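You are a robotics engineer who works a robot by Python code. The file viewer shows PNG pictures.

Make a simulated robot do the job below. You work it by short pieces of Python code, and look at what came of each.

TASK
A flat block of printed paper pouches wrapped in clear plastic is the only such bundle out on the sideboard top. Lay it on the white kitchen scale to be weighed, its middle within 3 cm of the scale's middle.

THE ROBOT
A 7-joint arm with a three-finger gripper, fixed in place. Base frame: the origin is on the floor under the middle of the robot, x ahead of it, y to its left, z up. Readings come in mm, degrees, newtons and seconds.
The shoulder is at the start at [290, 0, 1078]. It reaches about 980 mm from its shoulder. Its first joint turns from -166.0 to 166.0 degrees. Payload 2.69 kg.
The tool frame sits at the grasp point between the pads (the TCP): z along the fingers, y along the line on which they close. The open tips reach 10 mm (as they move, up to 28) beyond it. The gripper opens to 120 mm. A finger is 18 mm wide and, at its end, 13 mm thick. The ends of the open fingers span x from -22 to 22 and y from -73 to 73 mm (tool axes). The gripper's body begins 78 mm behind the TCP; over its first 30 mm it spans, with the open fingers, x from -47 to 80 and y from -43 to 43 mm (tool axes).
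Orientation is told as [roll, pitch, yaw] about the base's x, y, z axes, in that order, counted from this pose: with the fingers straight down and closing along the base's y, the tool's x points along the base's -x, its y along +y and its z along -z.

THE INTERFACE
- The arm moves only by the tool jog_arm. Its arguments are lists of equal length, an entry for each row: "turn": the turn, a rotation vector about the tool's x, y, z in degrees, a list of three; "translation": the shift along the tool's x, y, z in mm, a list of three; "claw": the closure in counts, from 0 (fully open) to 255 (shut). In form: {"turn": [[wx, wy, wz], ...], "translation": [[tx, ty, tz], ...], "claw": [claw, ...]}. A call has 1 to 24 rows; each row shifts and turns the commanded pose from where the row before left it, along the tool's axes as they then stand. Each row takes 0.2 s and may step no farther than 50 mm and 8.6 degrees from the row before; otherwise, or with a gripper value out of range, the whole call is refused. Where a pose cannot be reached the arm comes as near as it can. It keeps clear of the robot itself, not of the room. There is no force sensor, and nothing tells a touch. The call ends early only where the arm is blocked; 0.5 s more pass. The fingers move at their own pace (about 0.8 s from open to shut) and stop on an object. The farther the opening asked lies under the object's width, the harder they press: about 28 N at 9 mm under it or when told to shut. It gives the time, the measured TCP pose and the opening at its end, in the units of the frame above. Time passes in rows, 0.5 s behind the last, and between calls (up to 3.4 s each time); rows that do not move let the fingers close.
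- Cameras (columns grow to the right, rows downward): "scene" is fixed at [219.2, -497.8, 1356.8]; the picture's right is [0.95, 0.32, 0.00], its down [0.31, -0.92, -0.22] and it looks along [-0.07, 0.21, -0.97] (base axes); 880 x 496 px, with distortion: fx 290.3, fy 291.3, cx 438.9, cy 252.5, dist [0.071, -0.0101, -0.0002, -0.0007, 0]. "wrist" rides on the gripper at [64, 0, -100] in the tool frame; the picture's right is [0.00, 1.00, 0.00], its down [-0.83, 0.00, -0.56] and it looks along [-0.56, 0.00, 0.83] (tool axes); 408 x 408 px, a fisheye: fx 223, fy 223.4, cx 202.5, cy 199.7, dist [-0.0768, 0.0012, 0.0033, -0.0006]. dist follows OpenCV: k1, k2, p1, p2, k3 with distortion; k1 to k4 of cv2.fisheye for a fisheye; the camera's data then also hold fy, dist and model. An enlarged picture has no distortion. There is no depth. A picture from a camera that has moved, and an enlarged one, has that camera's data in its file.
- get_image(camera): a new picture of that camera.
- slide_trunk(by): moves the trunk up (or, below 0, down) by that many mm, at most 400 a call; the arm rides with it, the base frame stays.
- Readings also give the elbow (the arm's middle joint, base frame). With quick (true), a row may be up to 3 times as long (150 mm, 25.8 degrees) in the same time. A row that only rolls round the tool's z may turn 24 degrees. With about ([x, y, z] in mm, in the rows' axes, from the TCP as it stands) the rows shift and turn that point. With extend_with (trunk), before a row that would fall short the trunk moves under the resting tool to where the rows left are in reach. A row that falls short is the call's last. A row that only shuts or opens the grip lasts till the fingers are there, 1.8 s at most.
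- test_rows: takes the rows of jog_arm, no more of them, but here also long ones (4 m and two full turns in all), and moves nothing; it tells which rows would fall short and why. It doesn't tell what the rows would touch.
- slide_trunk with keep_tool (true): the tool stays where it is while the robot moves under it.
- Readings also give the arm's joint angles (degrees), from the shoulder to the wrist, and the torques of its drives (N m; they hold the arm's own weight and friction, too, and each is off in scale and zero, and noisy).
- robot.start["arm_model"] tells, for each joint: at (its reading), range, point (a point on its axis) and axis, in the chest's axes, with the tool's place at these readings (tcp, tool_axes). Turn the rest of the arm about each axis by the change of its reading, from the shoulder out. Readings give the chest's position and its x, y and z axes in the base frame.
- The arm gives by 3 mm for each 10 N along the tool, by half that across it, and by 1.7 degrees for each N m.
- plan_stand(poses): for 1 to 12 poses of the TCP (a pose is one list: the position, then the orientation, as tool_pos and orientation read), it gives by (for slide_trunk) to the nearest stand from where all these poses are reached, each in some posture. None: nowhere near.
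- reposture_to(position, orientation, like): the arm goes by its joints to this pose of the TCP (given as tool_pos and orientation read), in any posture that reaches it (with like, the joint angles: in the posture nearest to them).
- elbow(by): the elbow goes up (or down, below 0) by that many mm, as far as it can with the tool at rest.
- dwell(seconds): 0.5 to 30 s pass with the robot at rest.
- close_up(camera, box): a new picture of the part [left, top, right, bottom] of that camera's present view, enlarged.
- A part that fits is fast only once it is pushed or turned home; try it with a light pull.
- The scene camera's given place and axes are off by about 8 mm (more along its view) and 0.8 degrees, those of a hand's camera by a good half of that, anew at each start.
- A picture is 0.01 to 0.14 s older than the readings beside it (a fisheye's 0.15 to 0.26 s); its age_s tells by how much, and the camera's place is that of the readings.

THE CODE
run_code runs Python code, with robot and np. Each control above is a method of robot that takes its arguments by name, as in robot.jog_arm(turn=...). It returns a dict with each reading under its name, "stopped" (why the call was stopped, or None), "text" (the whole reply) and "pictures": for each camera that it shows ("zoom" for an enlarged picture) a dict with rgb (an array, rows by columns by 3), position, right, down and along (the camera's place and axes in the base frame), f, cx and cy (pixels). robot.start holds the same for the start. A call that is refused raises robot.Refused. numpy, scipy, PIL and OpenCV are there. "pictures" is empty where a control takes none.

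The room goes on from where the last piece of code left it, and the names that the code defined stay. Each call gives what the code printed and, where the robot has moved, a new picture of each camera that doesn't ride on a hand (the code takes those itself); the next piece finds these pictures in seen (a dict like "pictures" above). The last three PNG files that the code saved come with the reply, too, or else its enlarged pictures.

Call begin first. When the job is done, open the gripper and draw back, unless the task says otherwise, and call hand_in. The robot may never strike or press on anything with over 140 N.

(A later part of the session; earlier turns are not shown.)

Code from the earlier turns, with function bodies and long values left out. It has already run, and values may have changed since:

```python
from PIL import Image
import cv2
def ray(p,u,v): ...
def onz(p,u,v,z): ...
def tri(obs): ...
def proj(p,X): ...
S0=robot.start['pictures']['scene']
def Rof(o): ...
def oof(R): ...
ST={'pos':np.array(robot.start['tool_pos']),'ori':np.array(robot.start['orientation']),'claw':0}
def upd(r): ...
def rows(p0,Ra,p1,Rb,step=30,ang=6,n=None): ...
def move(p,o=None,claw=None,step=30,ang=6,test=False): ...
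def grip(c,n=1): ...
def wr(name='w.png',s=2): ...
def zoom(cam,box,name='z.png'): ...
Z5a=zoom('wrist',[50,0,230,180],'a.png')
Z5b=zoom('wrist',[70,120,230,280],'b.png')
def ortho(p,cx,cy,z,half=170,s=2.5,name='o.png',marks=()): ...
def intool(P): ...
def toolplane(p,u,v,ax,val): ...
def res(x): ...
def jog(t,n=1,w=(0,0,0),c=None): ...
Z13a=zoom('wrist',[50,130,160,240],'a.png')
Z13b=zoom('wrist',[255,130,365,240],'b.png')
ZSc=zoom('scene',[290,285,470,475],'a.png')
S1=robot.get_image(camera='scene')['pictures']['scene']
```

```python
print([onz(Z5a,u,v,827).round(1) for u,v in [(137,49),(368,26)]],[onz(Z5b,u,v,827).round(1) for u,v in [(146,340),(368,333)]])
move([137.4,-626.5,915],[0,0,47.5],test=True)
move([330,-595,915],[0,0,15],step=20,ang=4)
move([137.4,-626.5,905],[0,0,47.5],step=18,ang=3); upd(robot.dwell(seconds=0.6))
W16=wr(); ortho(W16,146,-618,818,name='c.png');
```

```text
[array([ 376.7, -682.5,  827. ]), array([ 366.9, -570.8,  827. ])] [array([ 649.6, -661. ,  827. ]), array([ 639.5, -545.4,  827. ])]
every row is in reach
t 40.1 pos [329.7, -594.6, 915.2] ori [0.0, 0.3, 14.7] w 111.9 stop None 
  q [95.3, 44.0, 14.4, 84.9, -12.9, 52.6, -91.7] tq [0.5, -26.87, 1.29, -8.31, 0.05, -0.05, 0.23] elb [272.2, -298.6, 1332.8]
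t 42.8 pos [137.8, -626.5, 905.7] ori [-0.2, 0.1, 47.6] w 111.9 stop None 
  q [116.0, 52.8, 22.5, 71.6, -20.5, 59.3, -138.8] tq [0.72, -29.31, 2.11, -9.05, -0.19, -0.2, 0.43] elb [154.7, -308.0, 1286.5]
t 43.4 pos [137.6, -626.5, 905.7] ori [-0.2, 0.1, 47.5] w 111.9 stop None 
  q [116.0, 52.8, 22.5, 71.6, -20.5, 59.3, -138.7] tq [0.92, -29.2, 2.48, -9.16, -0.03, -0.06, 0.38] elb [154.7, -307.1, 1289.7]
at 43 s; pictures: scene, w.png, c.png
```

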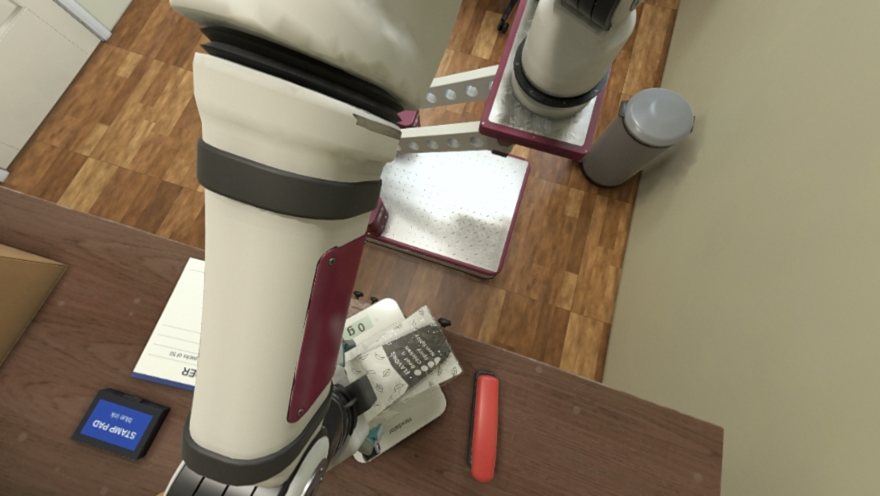

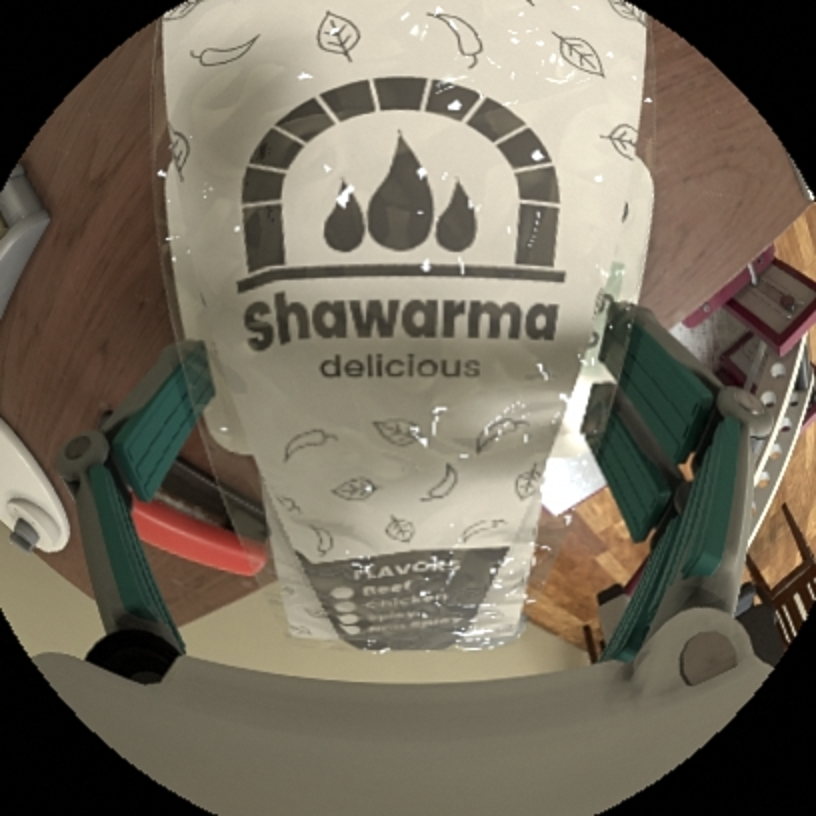

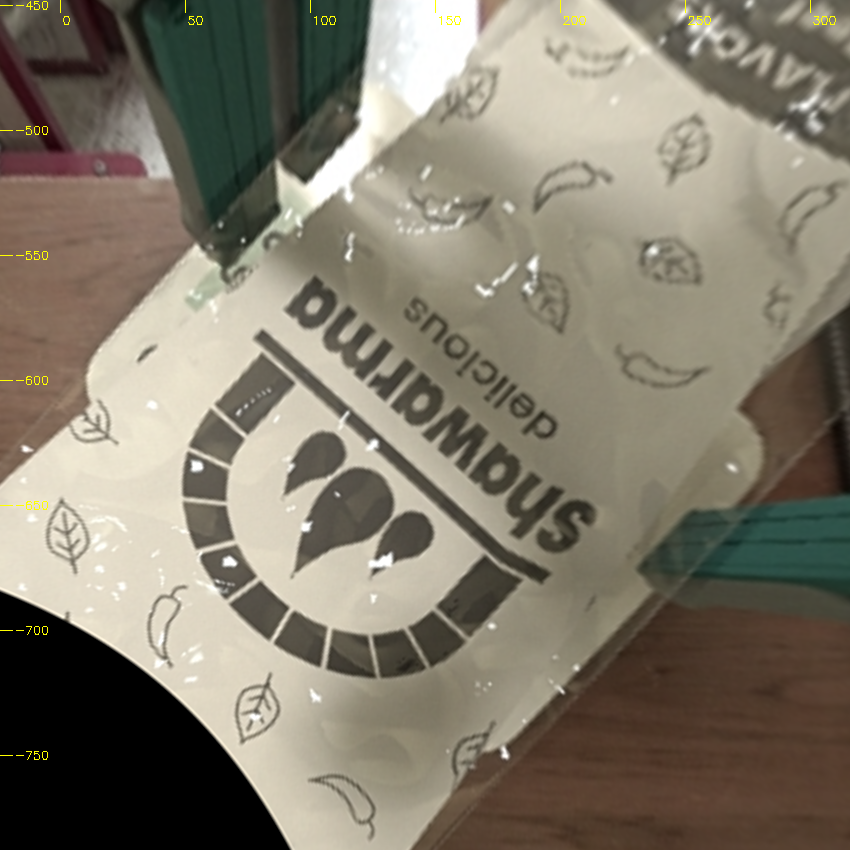

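```python
move([137.8,-625.5,868],[0.4,0.1,47.5],step=8); upd(robot.dwell(seconds=0.6))
W17=wr(); ortho(W17,146,-618,828,name='c.png'); Zd=zoom('scene',[300,285,480,470],'a.png')
```

```text
t 44.8 pos [137.5, -625.8, 865.8] ori [0.2, -0.1, 47.9] w 111.9 stop None 
  q [115.3, 55.9, 21.4, 72.1, -21.5, 56.1, -138.3] tq [1.05, -29.63, 3.19, -8.52, 0.03, -0.1, 0.3] elb [155.2, -318.2, 1267.2]
t 45.4 pos [137.5, -625.8, 866.0] ori [0.1, -0.2, 47.9] w 111.9 stop None 
  q [115.4, 55.8, 21.4, 72.1, -21.5, 56.1, -138.3] tq [1.28, -29.28, 2.84, -8.75, -0.12, -0.02, 0.27] elb [152.6, -316.1, 1269.4]
at 45 s; pictures: scene, w.png, c.png, a.png
```

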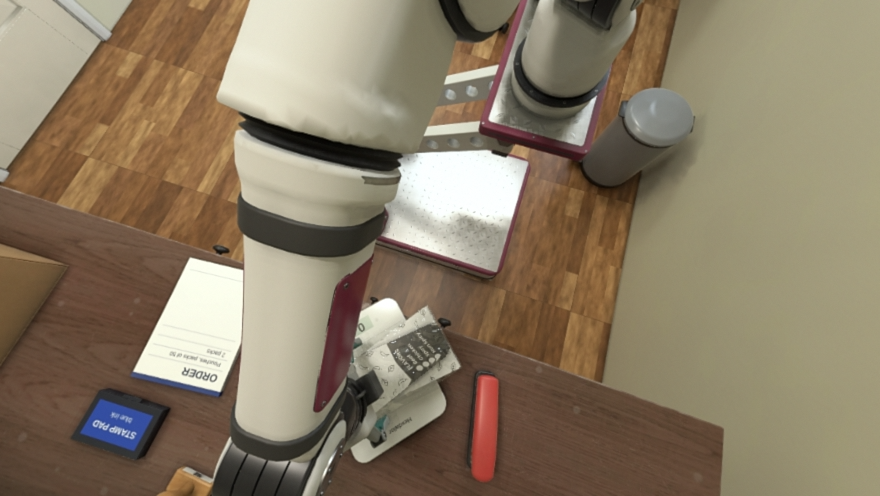

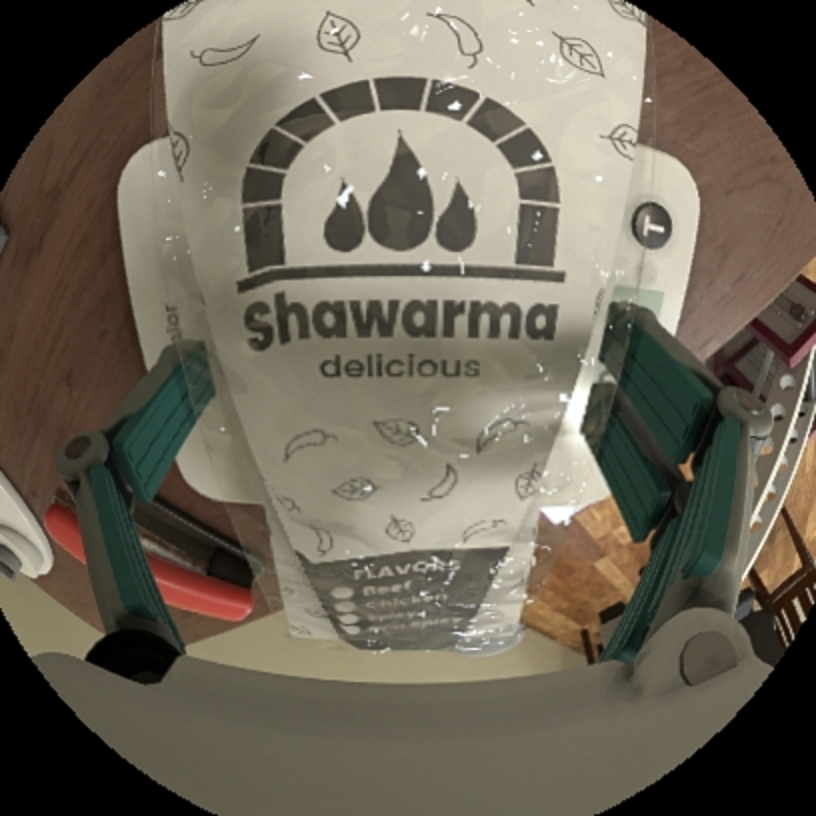

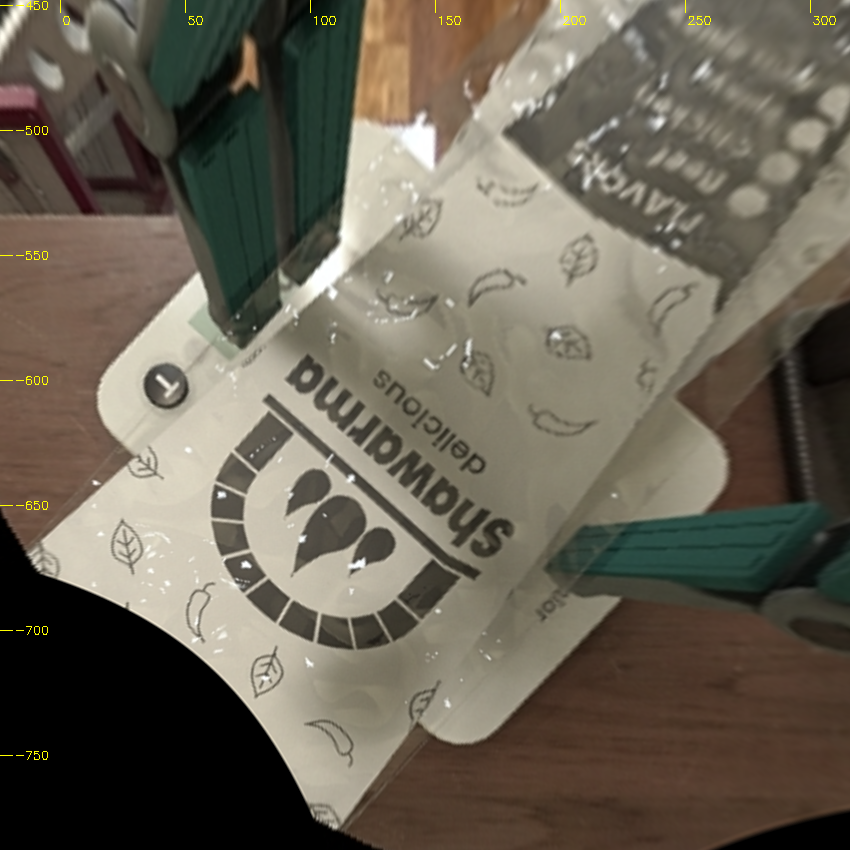

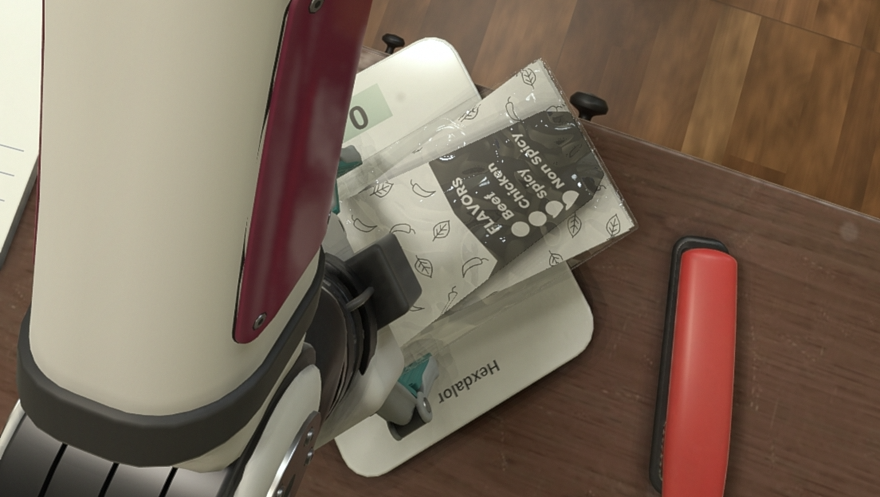

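```python
print('T',tri([(ZSc,296,160),(W17,325.5,112.5)]),'r',tri([(ZSc,467,388),(W17,86,153)]))
jog([0,0,12],3)
tiles=[]
def disp():
    p=robot.close_up(camera='scene',box=[335,305,395,345])['pictures']['zoom']; return cv2.resize(p['rgb'],(352,199))
tiles.append(disp())
for i in range(3):
    jog([0,0,2],1); tiles.append(disp())
Image.fromarray(np.vstack([np.hstack(tiles[:2]),np.hstack(tiles[2:])])).save('a.png'); W18=wr()
```

```text
T (array([  44.4, -599.7,  822.3]), [3.8, 3.8]) r (array([ 200.3, -693.5,  813.5]), [2.1, 2.1])
t 46.2 pos [137.9, -626.0, 854.8] ori [0.2, -0.2, 47.8] w 111.9 stop None 
  q [115.2, 56.8, 21.1, 72.2, -21.7, 55.1, -138.2] tq [0.69, -30.25, 2.48, -7.93, -0.04, -0.12, 0.28] elb [153.5, -322.8, 1266.6]
t 46.8 pos [137.4, -626.2, 852.1] ori [0.2, -0.2, 47.9] w 111.9 stop None 
  q [115.2, 57.0, 21.1, 72.2, -21.8, 54.9, -138.2] tq [0.95, -30.16, 1.64, -8.33, -0.12, -0.05, 0.26] elb [154.2, -323.0, 1264.2]
t 47.5 pos [138.3, -625.8, 851.3] ori [0.2, -0.2, 47.9] w 111.9 stop None 
  q [115.1, 57.1, 21.0, 72.2, -21.8, 54.7, -138.1] tq [0.41, -29.7, 2.24, -8.79, -0.13, -0.09, 0.29] elb [152.8, -319.9, 1262.0]
t 48.1 pos [139.6, -625.9, 847.8] ori [0.2, -0.2, 47.9] w 111.9 stop None 
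  q [115.1, 57.3, 21.0, 72.3, -21.8, 54.4, -138.1] tq [1.16, -29.22, 1.86, -8.06, -0.15, -0.03, 0.28] elb [156.3, -322.9, 1262.0]
at 48 s; pictures: scene, a.png, w.png
```

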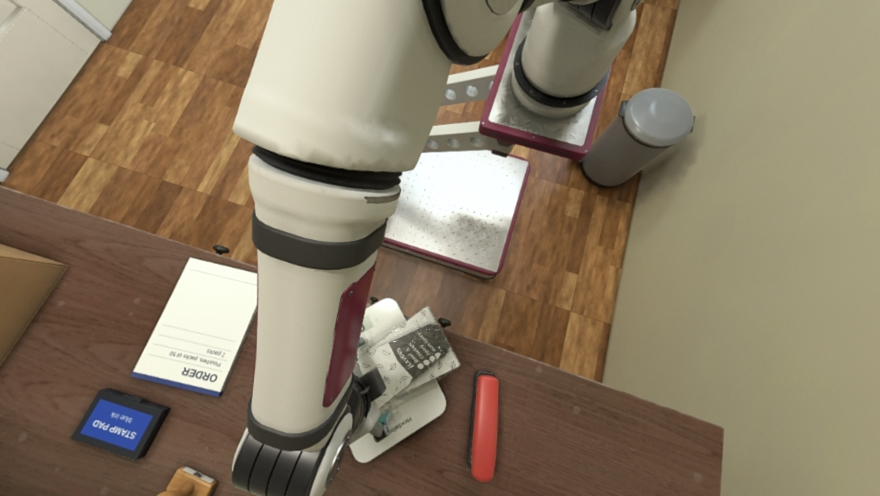

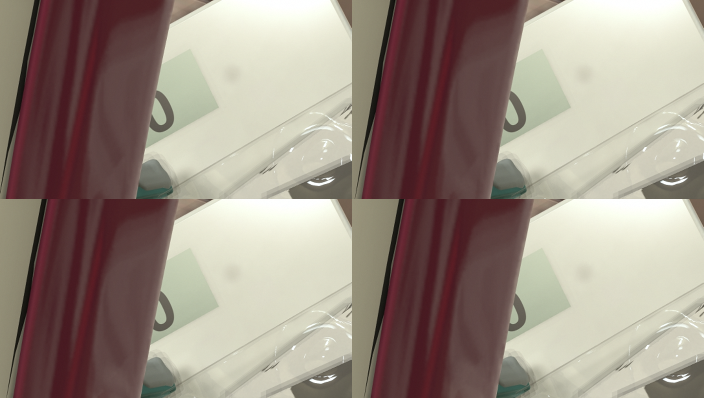

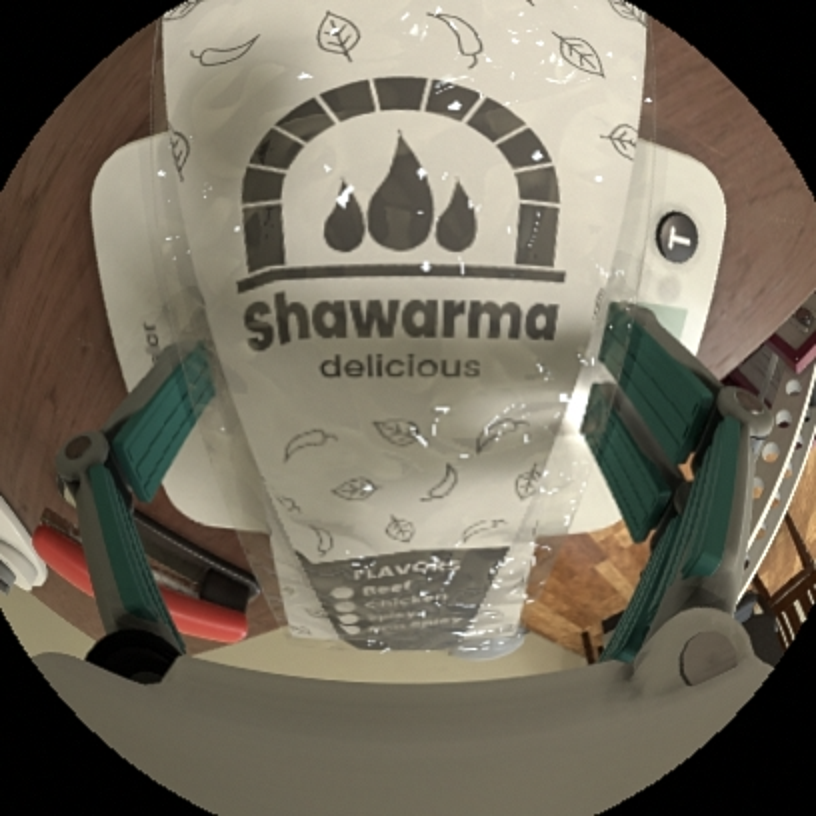

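```python
ref=tiles[-1].astype(float); 
def dark(t):
    g=t.astype(float).mean(2); return (g[70:115,178:205]<0.7*np.median(g[20:60,240:280])).mean()
print([round(dark(t),3) for t in tiles])
tl=[]
for i in range(6):
    jog([0,0,2],1); robot.dwell(seconds=0.5); t=disp(); tl.append(t); print(dark(t))
    if dark(t)>0.06: break
while len(tl)<6: tl.append(np.zeros_like(tl[0]))
Image.fromarray(np.vstack([np.hstack(tl[:3]),np.hstack(tl[3:])])).save('a.png'); W19=wr()
```

```text
[np.float64(0.0), np.float64(0.0), np.float64(0.0), np.float64(0.0)]
t 48.6 pos [137.6, -625.3, 848.0] ori [0.2, -0.2, 47.9] w 111.9 stop None 
  q [115.1, 57.4, 20.9, 72.4, -21.9, 54.3, -138.1] tq [0.96, -30.46, 2.31, -8.41, -0.11, -0.1, 0.26] elb [154.1, -322.2, 1259.9]
0.0
t 49.7 pos [137.6, -625.9, 844.4] ori [0.2, -0.1, 47.9] w 111.9 stop None 
  q [115.1, 57.6, 20.9, 72.3, -21.9, 54.1, -138.1] tq [-0.31, -29.56, 2.36, -8.11, -0.15, -0.1, 0.3] elb [152.8, -322.0, 1254.6]
0.0
t 50.8 pos [138.2, -626.2, 842.1] ori [0.2, -0.1, 47.9] w 111.9 stop None 
  q [115.0, 57.8, 20.8, 72.3, -22.0, 53.9, -138.0] tq [0.69, -30.47, 2.27, -8.4, -0.08, -0.02, 0.32] elb [152.2, -323.3, 1256.8]
0.0
t 51.8 pos [137.9, -625.3, 840.3] ori [0.2, -0.2, 47.9] w 111.9 stop None 
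  q [115.0, 58.0, 20.8, 72.3, -22.0, 53.7, -138.0] tq [0.89, -29.91, 2.59, -8.59, -0.05, -0.03, 0.26] elb [151.8, -323.2, 1253.9]
0.0
t 52.8 pos [138.8, -624.3, 839.5] ori [0.3, -0.1, 47.9] w 111.9 stop None 
  q [115.0, 58.1, 20.7, 72.4, -22.1, 53.5, -137.9] tq [1.07, -30.02, 1.45, -7.85, -0.04, 0.06, 0.29] elb [153.1, -325.1, 1258.0]
0.06172839506172839
at 53 s; pictures: scene, a.png, w.png
```

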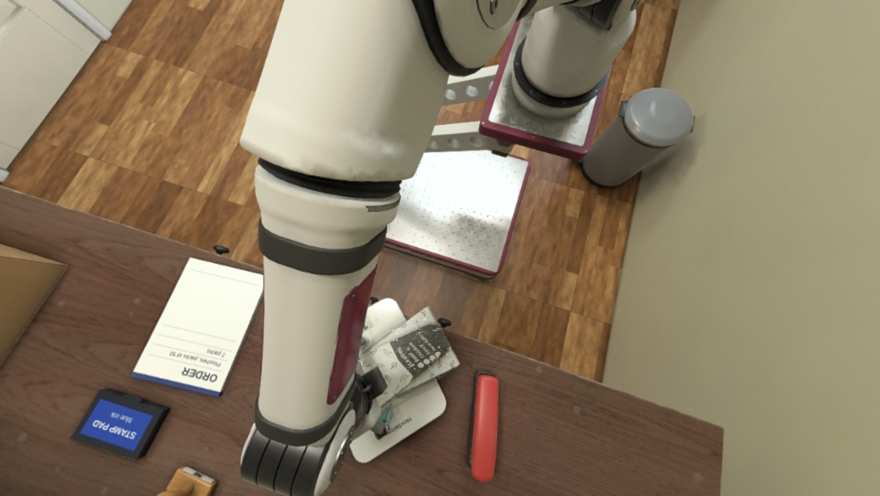

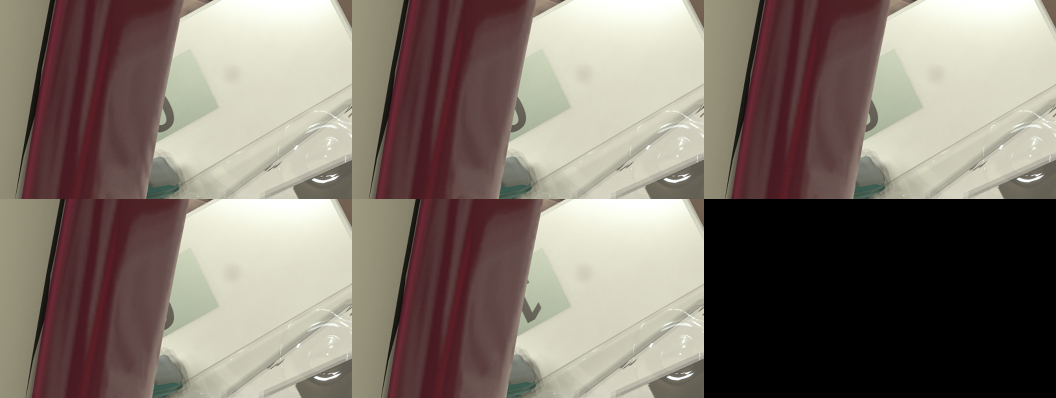

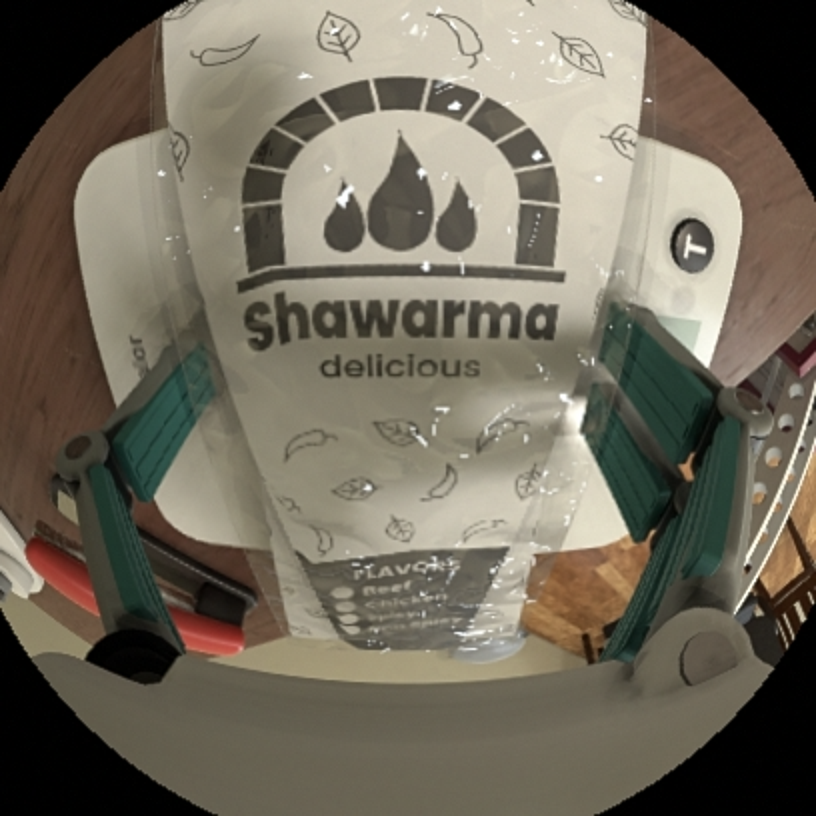

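```python
grip(18,2); grip(0,3); W20=wr('a.png')
print(ST['r']['grip_width'])
if ST['r']['grip_width']>119:
    jog([0,0,-30],6); jog([0,0,-50],3); robot.dwell(seconds=0.5); W21=wr()
```

```text
t 54.2 pos [139.2, -624.4, 839.5] ori [0.2, 0.0, 47.8] w 111.9 stop None 
  q [114.9, 58.1, 20.6, 72.4, -22.1, 53.5, -137.9] tq [0.56, -28.7, 1.47, -7.89, -0.14, 0.21, 0.38] elb [153.1, -325.1, 1258.0]
t 55.2 pos [138.9, -626.7, 837.6] ori [0.4, -0.1, 47.8] w 119.9 stop None 
  q [114.9, 58.2, 20.6, 72.3, -22.1, 53.5, -137.9] tq [0.95, -28.28, 2.35, -7.49, -0.06, 0.03, 0.31] elb [152.8, -324.6, 1254.0]
119.9
t 56.9 pos [138.5, -624.9, 868.5] ori [0.3, -0.1, 47.8] w 119.9 stop None 
  q [115.1, 55.6, 21.2, 72.2, -21.3, 56.2, -138.3] tq [0.75, -27.8, 2.3, -7.89, -0.01, 0.01, 0.27] elb [157.1, -317.6, 1268.5]
t 58.0 pos [138.5, -626.3, 919.1] ori [0.4, -0.1, 47.9] w 119.9 stop None 
  q [115.5, 51.8, 22.1, 70.9, -20.0, 61.2, -139.2] tq [0.77, -27.53, 1.97, -8.53, -0.12, 0.08, 0.3] elb [159.2, -304.7, 1293.2]
at 58 s; pictures: scene, a.png, w.png
```

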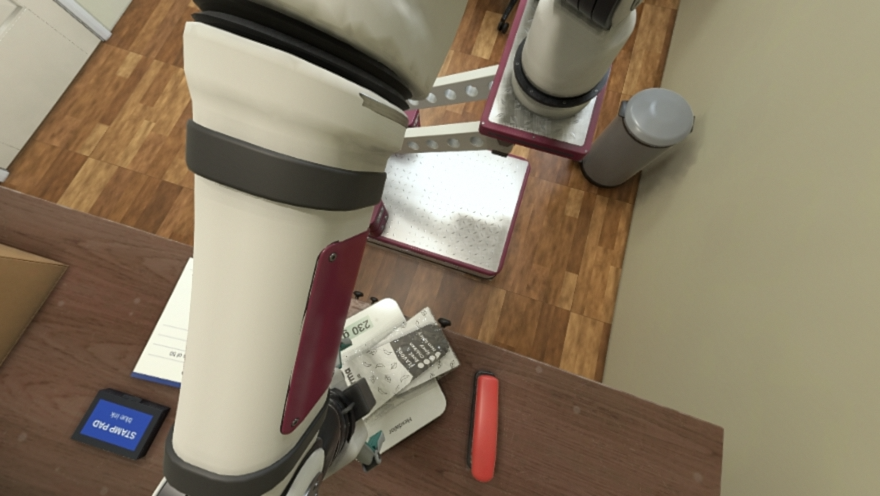

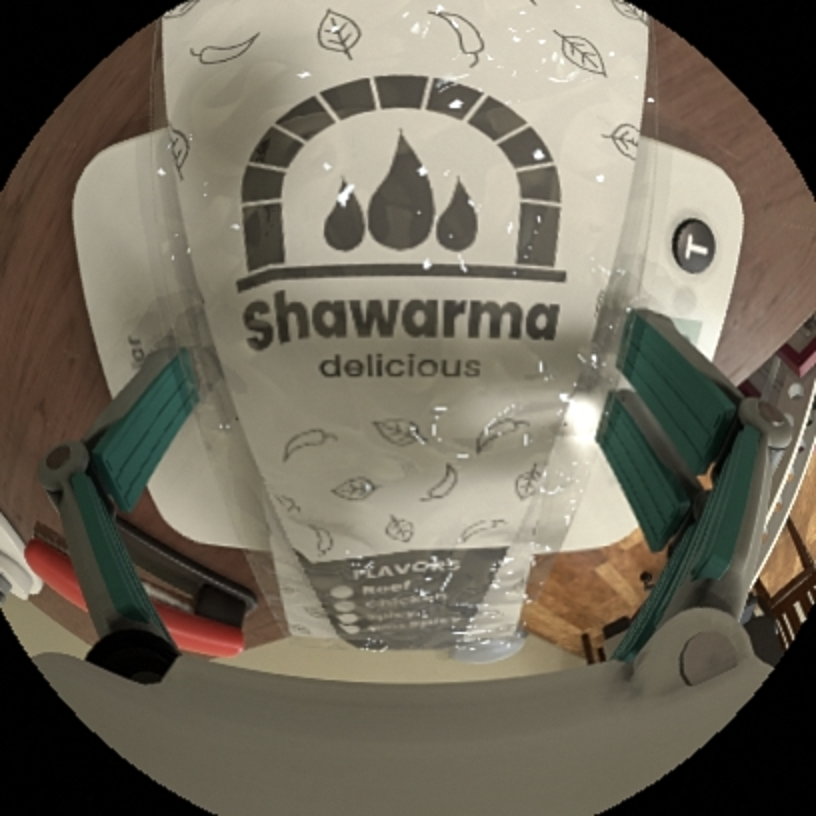

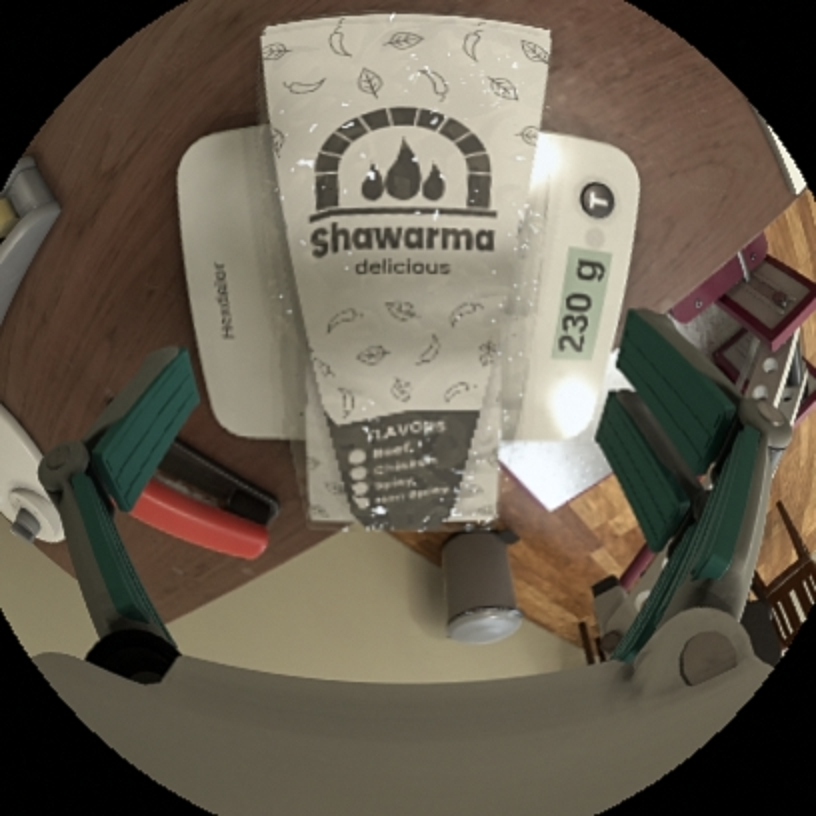

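```python
move([40,-560,940],[0,0,25],step=25,ang=5)
move([-10,-410,1000],[0,0,0],step=25,ang=5); robot.dwell(seconds=3)
S2=robot.get_image(camera='scene')['pictures']['scene']; ZF=zoom('scene',[280,280,520,496],'a.png')
ortho(ZF,146,-618,844,name='b.png'); 
d=np.abs(S2['rgb'].astype(int)-S0['rgb']).max(2); Image.fromarray(np.clip(d*3,0,255).astype('u1')).save('c.png')
cb=np.mean([onz(W21,u/2,v/2,845) for u,v in [(262,26),(552,30),(503,531),(304,531)]],0); print('block (wrist)',cb.round(1))
cs=np.mean([onz(W21,u/2,v/2,820) for u,v in [(186,143),(630,155),(589,433),(222,432)]],0); print('scale (wrist)',cs.round(1))
```

```text
t 59.9 pos [39.2, -559.1, 939.7] ori [-0.1, 0.2, 24.8] w 119.9 stop None 
  q [125.9, 45.2, 19.3, 79.4, -16.0, 57.8, -128.1] tq [1.52, -25.51, 0.75, -8.7, -0.17, 0.02, 0.34] elb [120.5, -255.2, 1328.6]
t 62.3 pos [-9.4, -410.3, 999.5] ori [0.2, -0.3, -0.1] w 119.9 stop None 
  q [136.9, 26.8, 14.0, 100.5, -7.5, 53.9, -119.9] tq [0.68, -19.97, 0.19, -8.65, -0.06, 0.05, 0.29] elb [142.4, -149.3, 1413.2]
block (wrist) [ 145.9 -615.7  845. ]
scale (wrist) [ 141.8 -617.8  820. ]
at 65 s; pictures: scene, a.png, b.png, c.png
```

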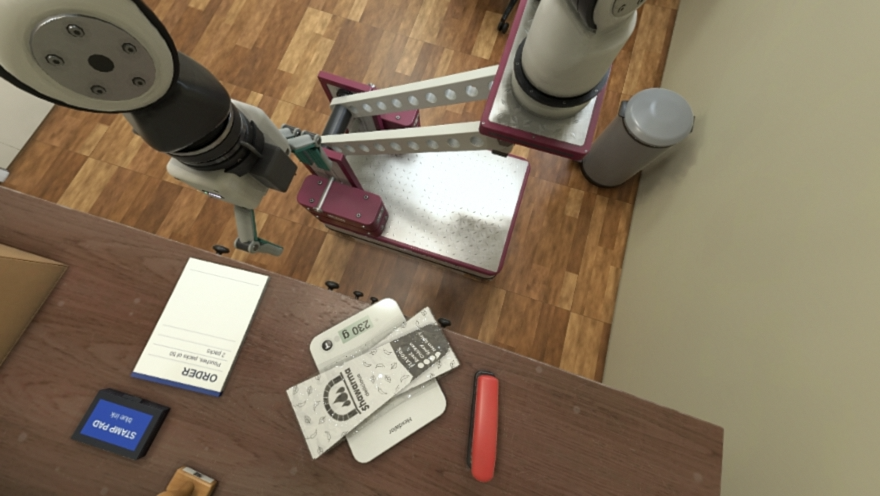

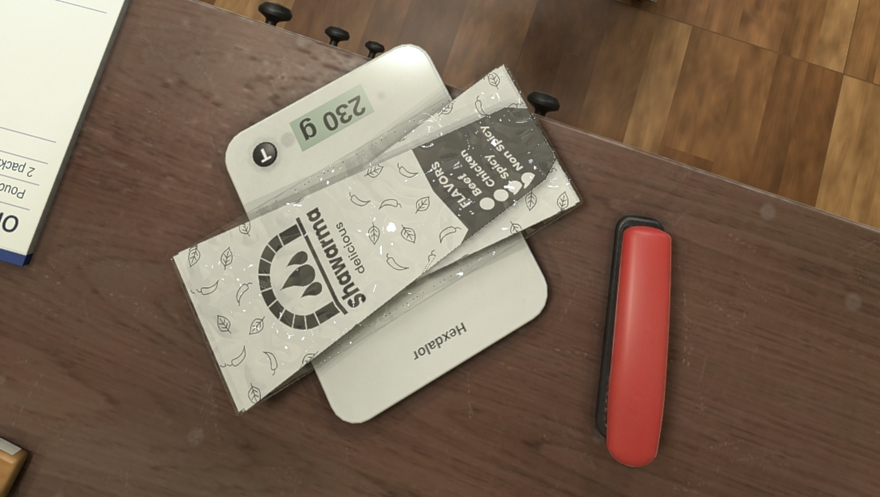

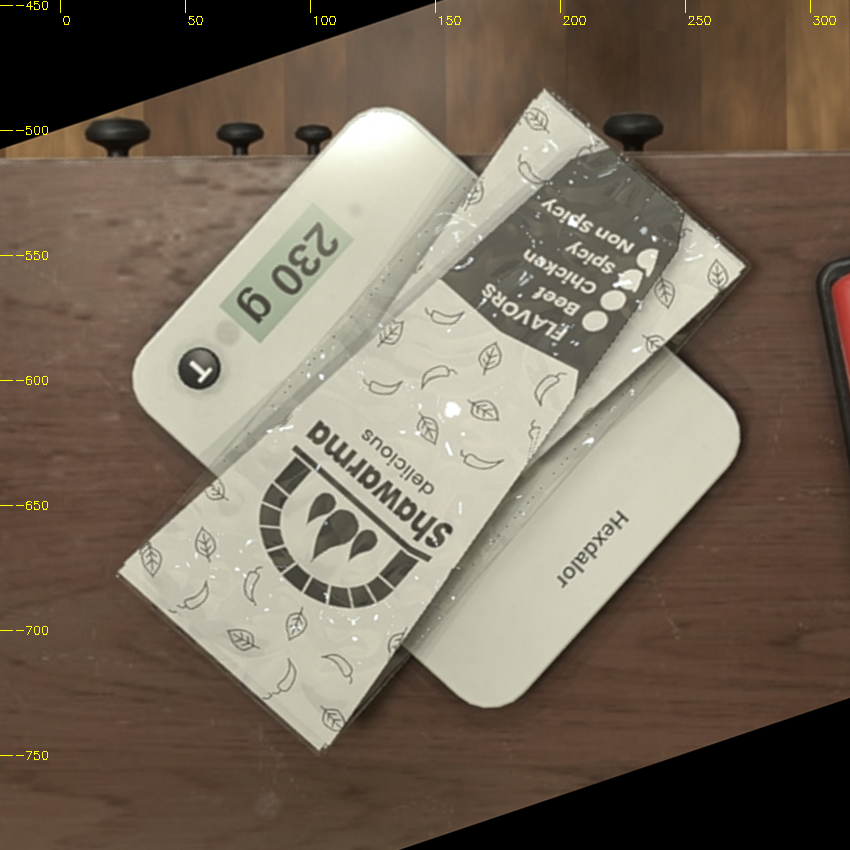

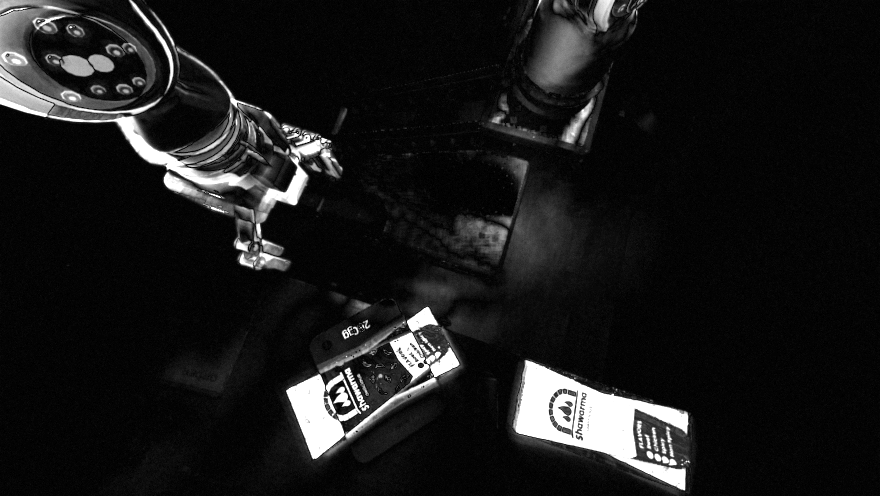

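Request:
hand_in()

```text
Handed in.
```

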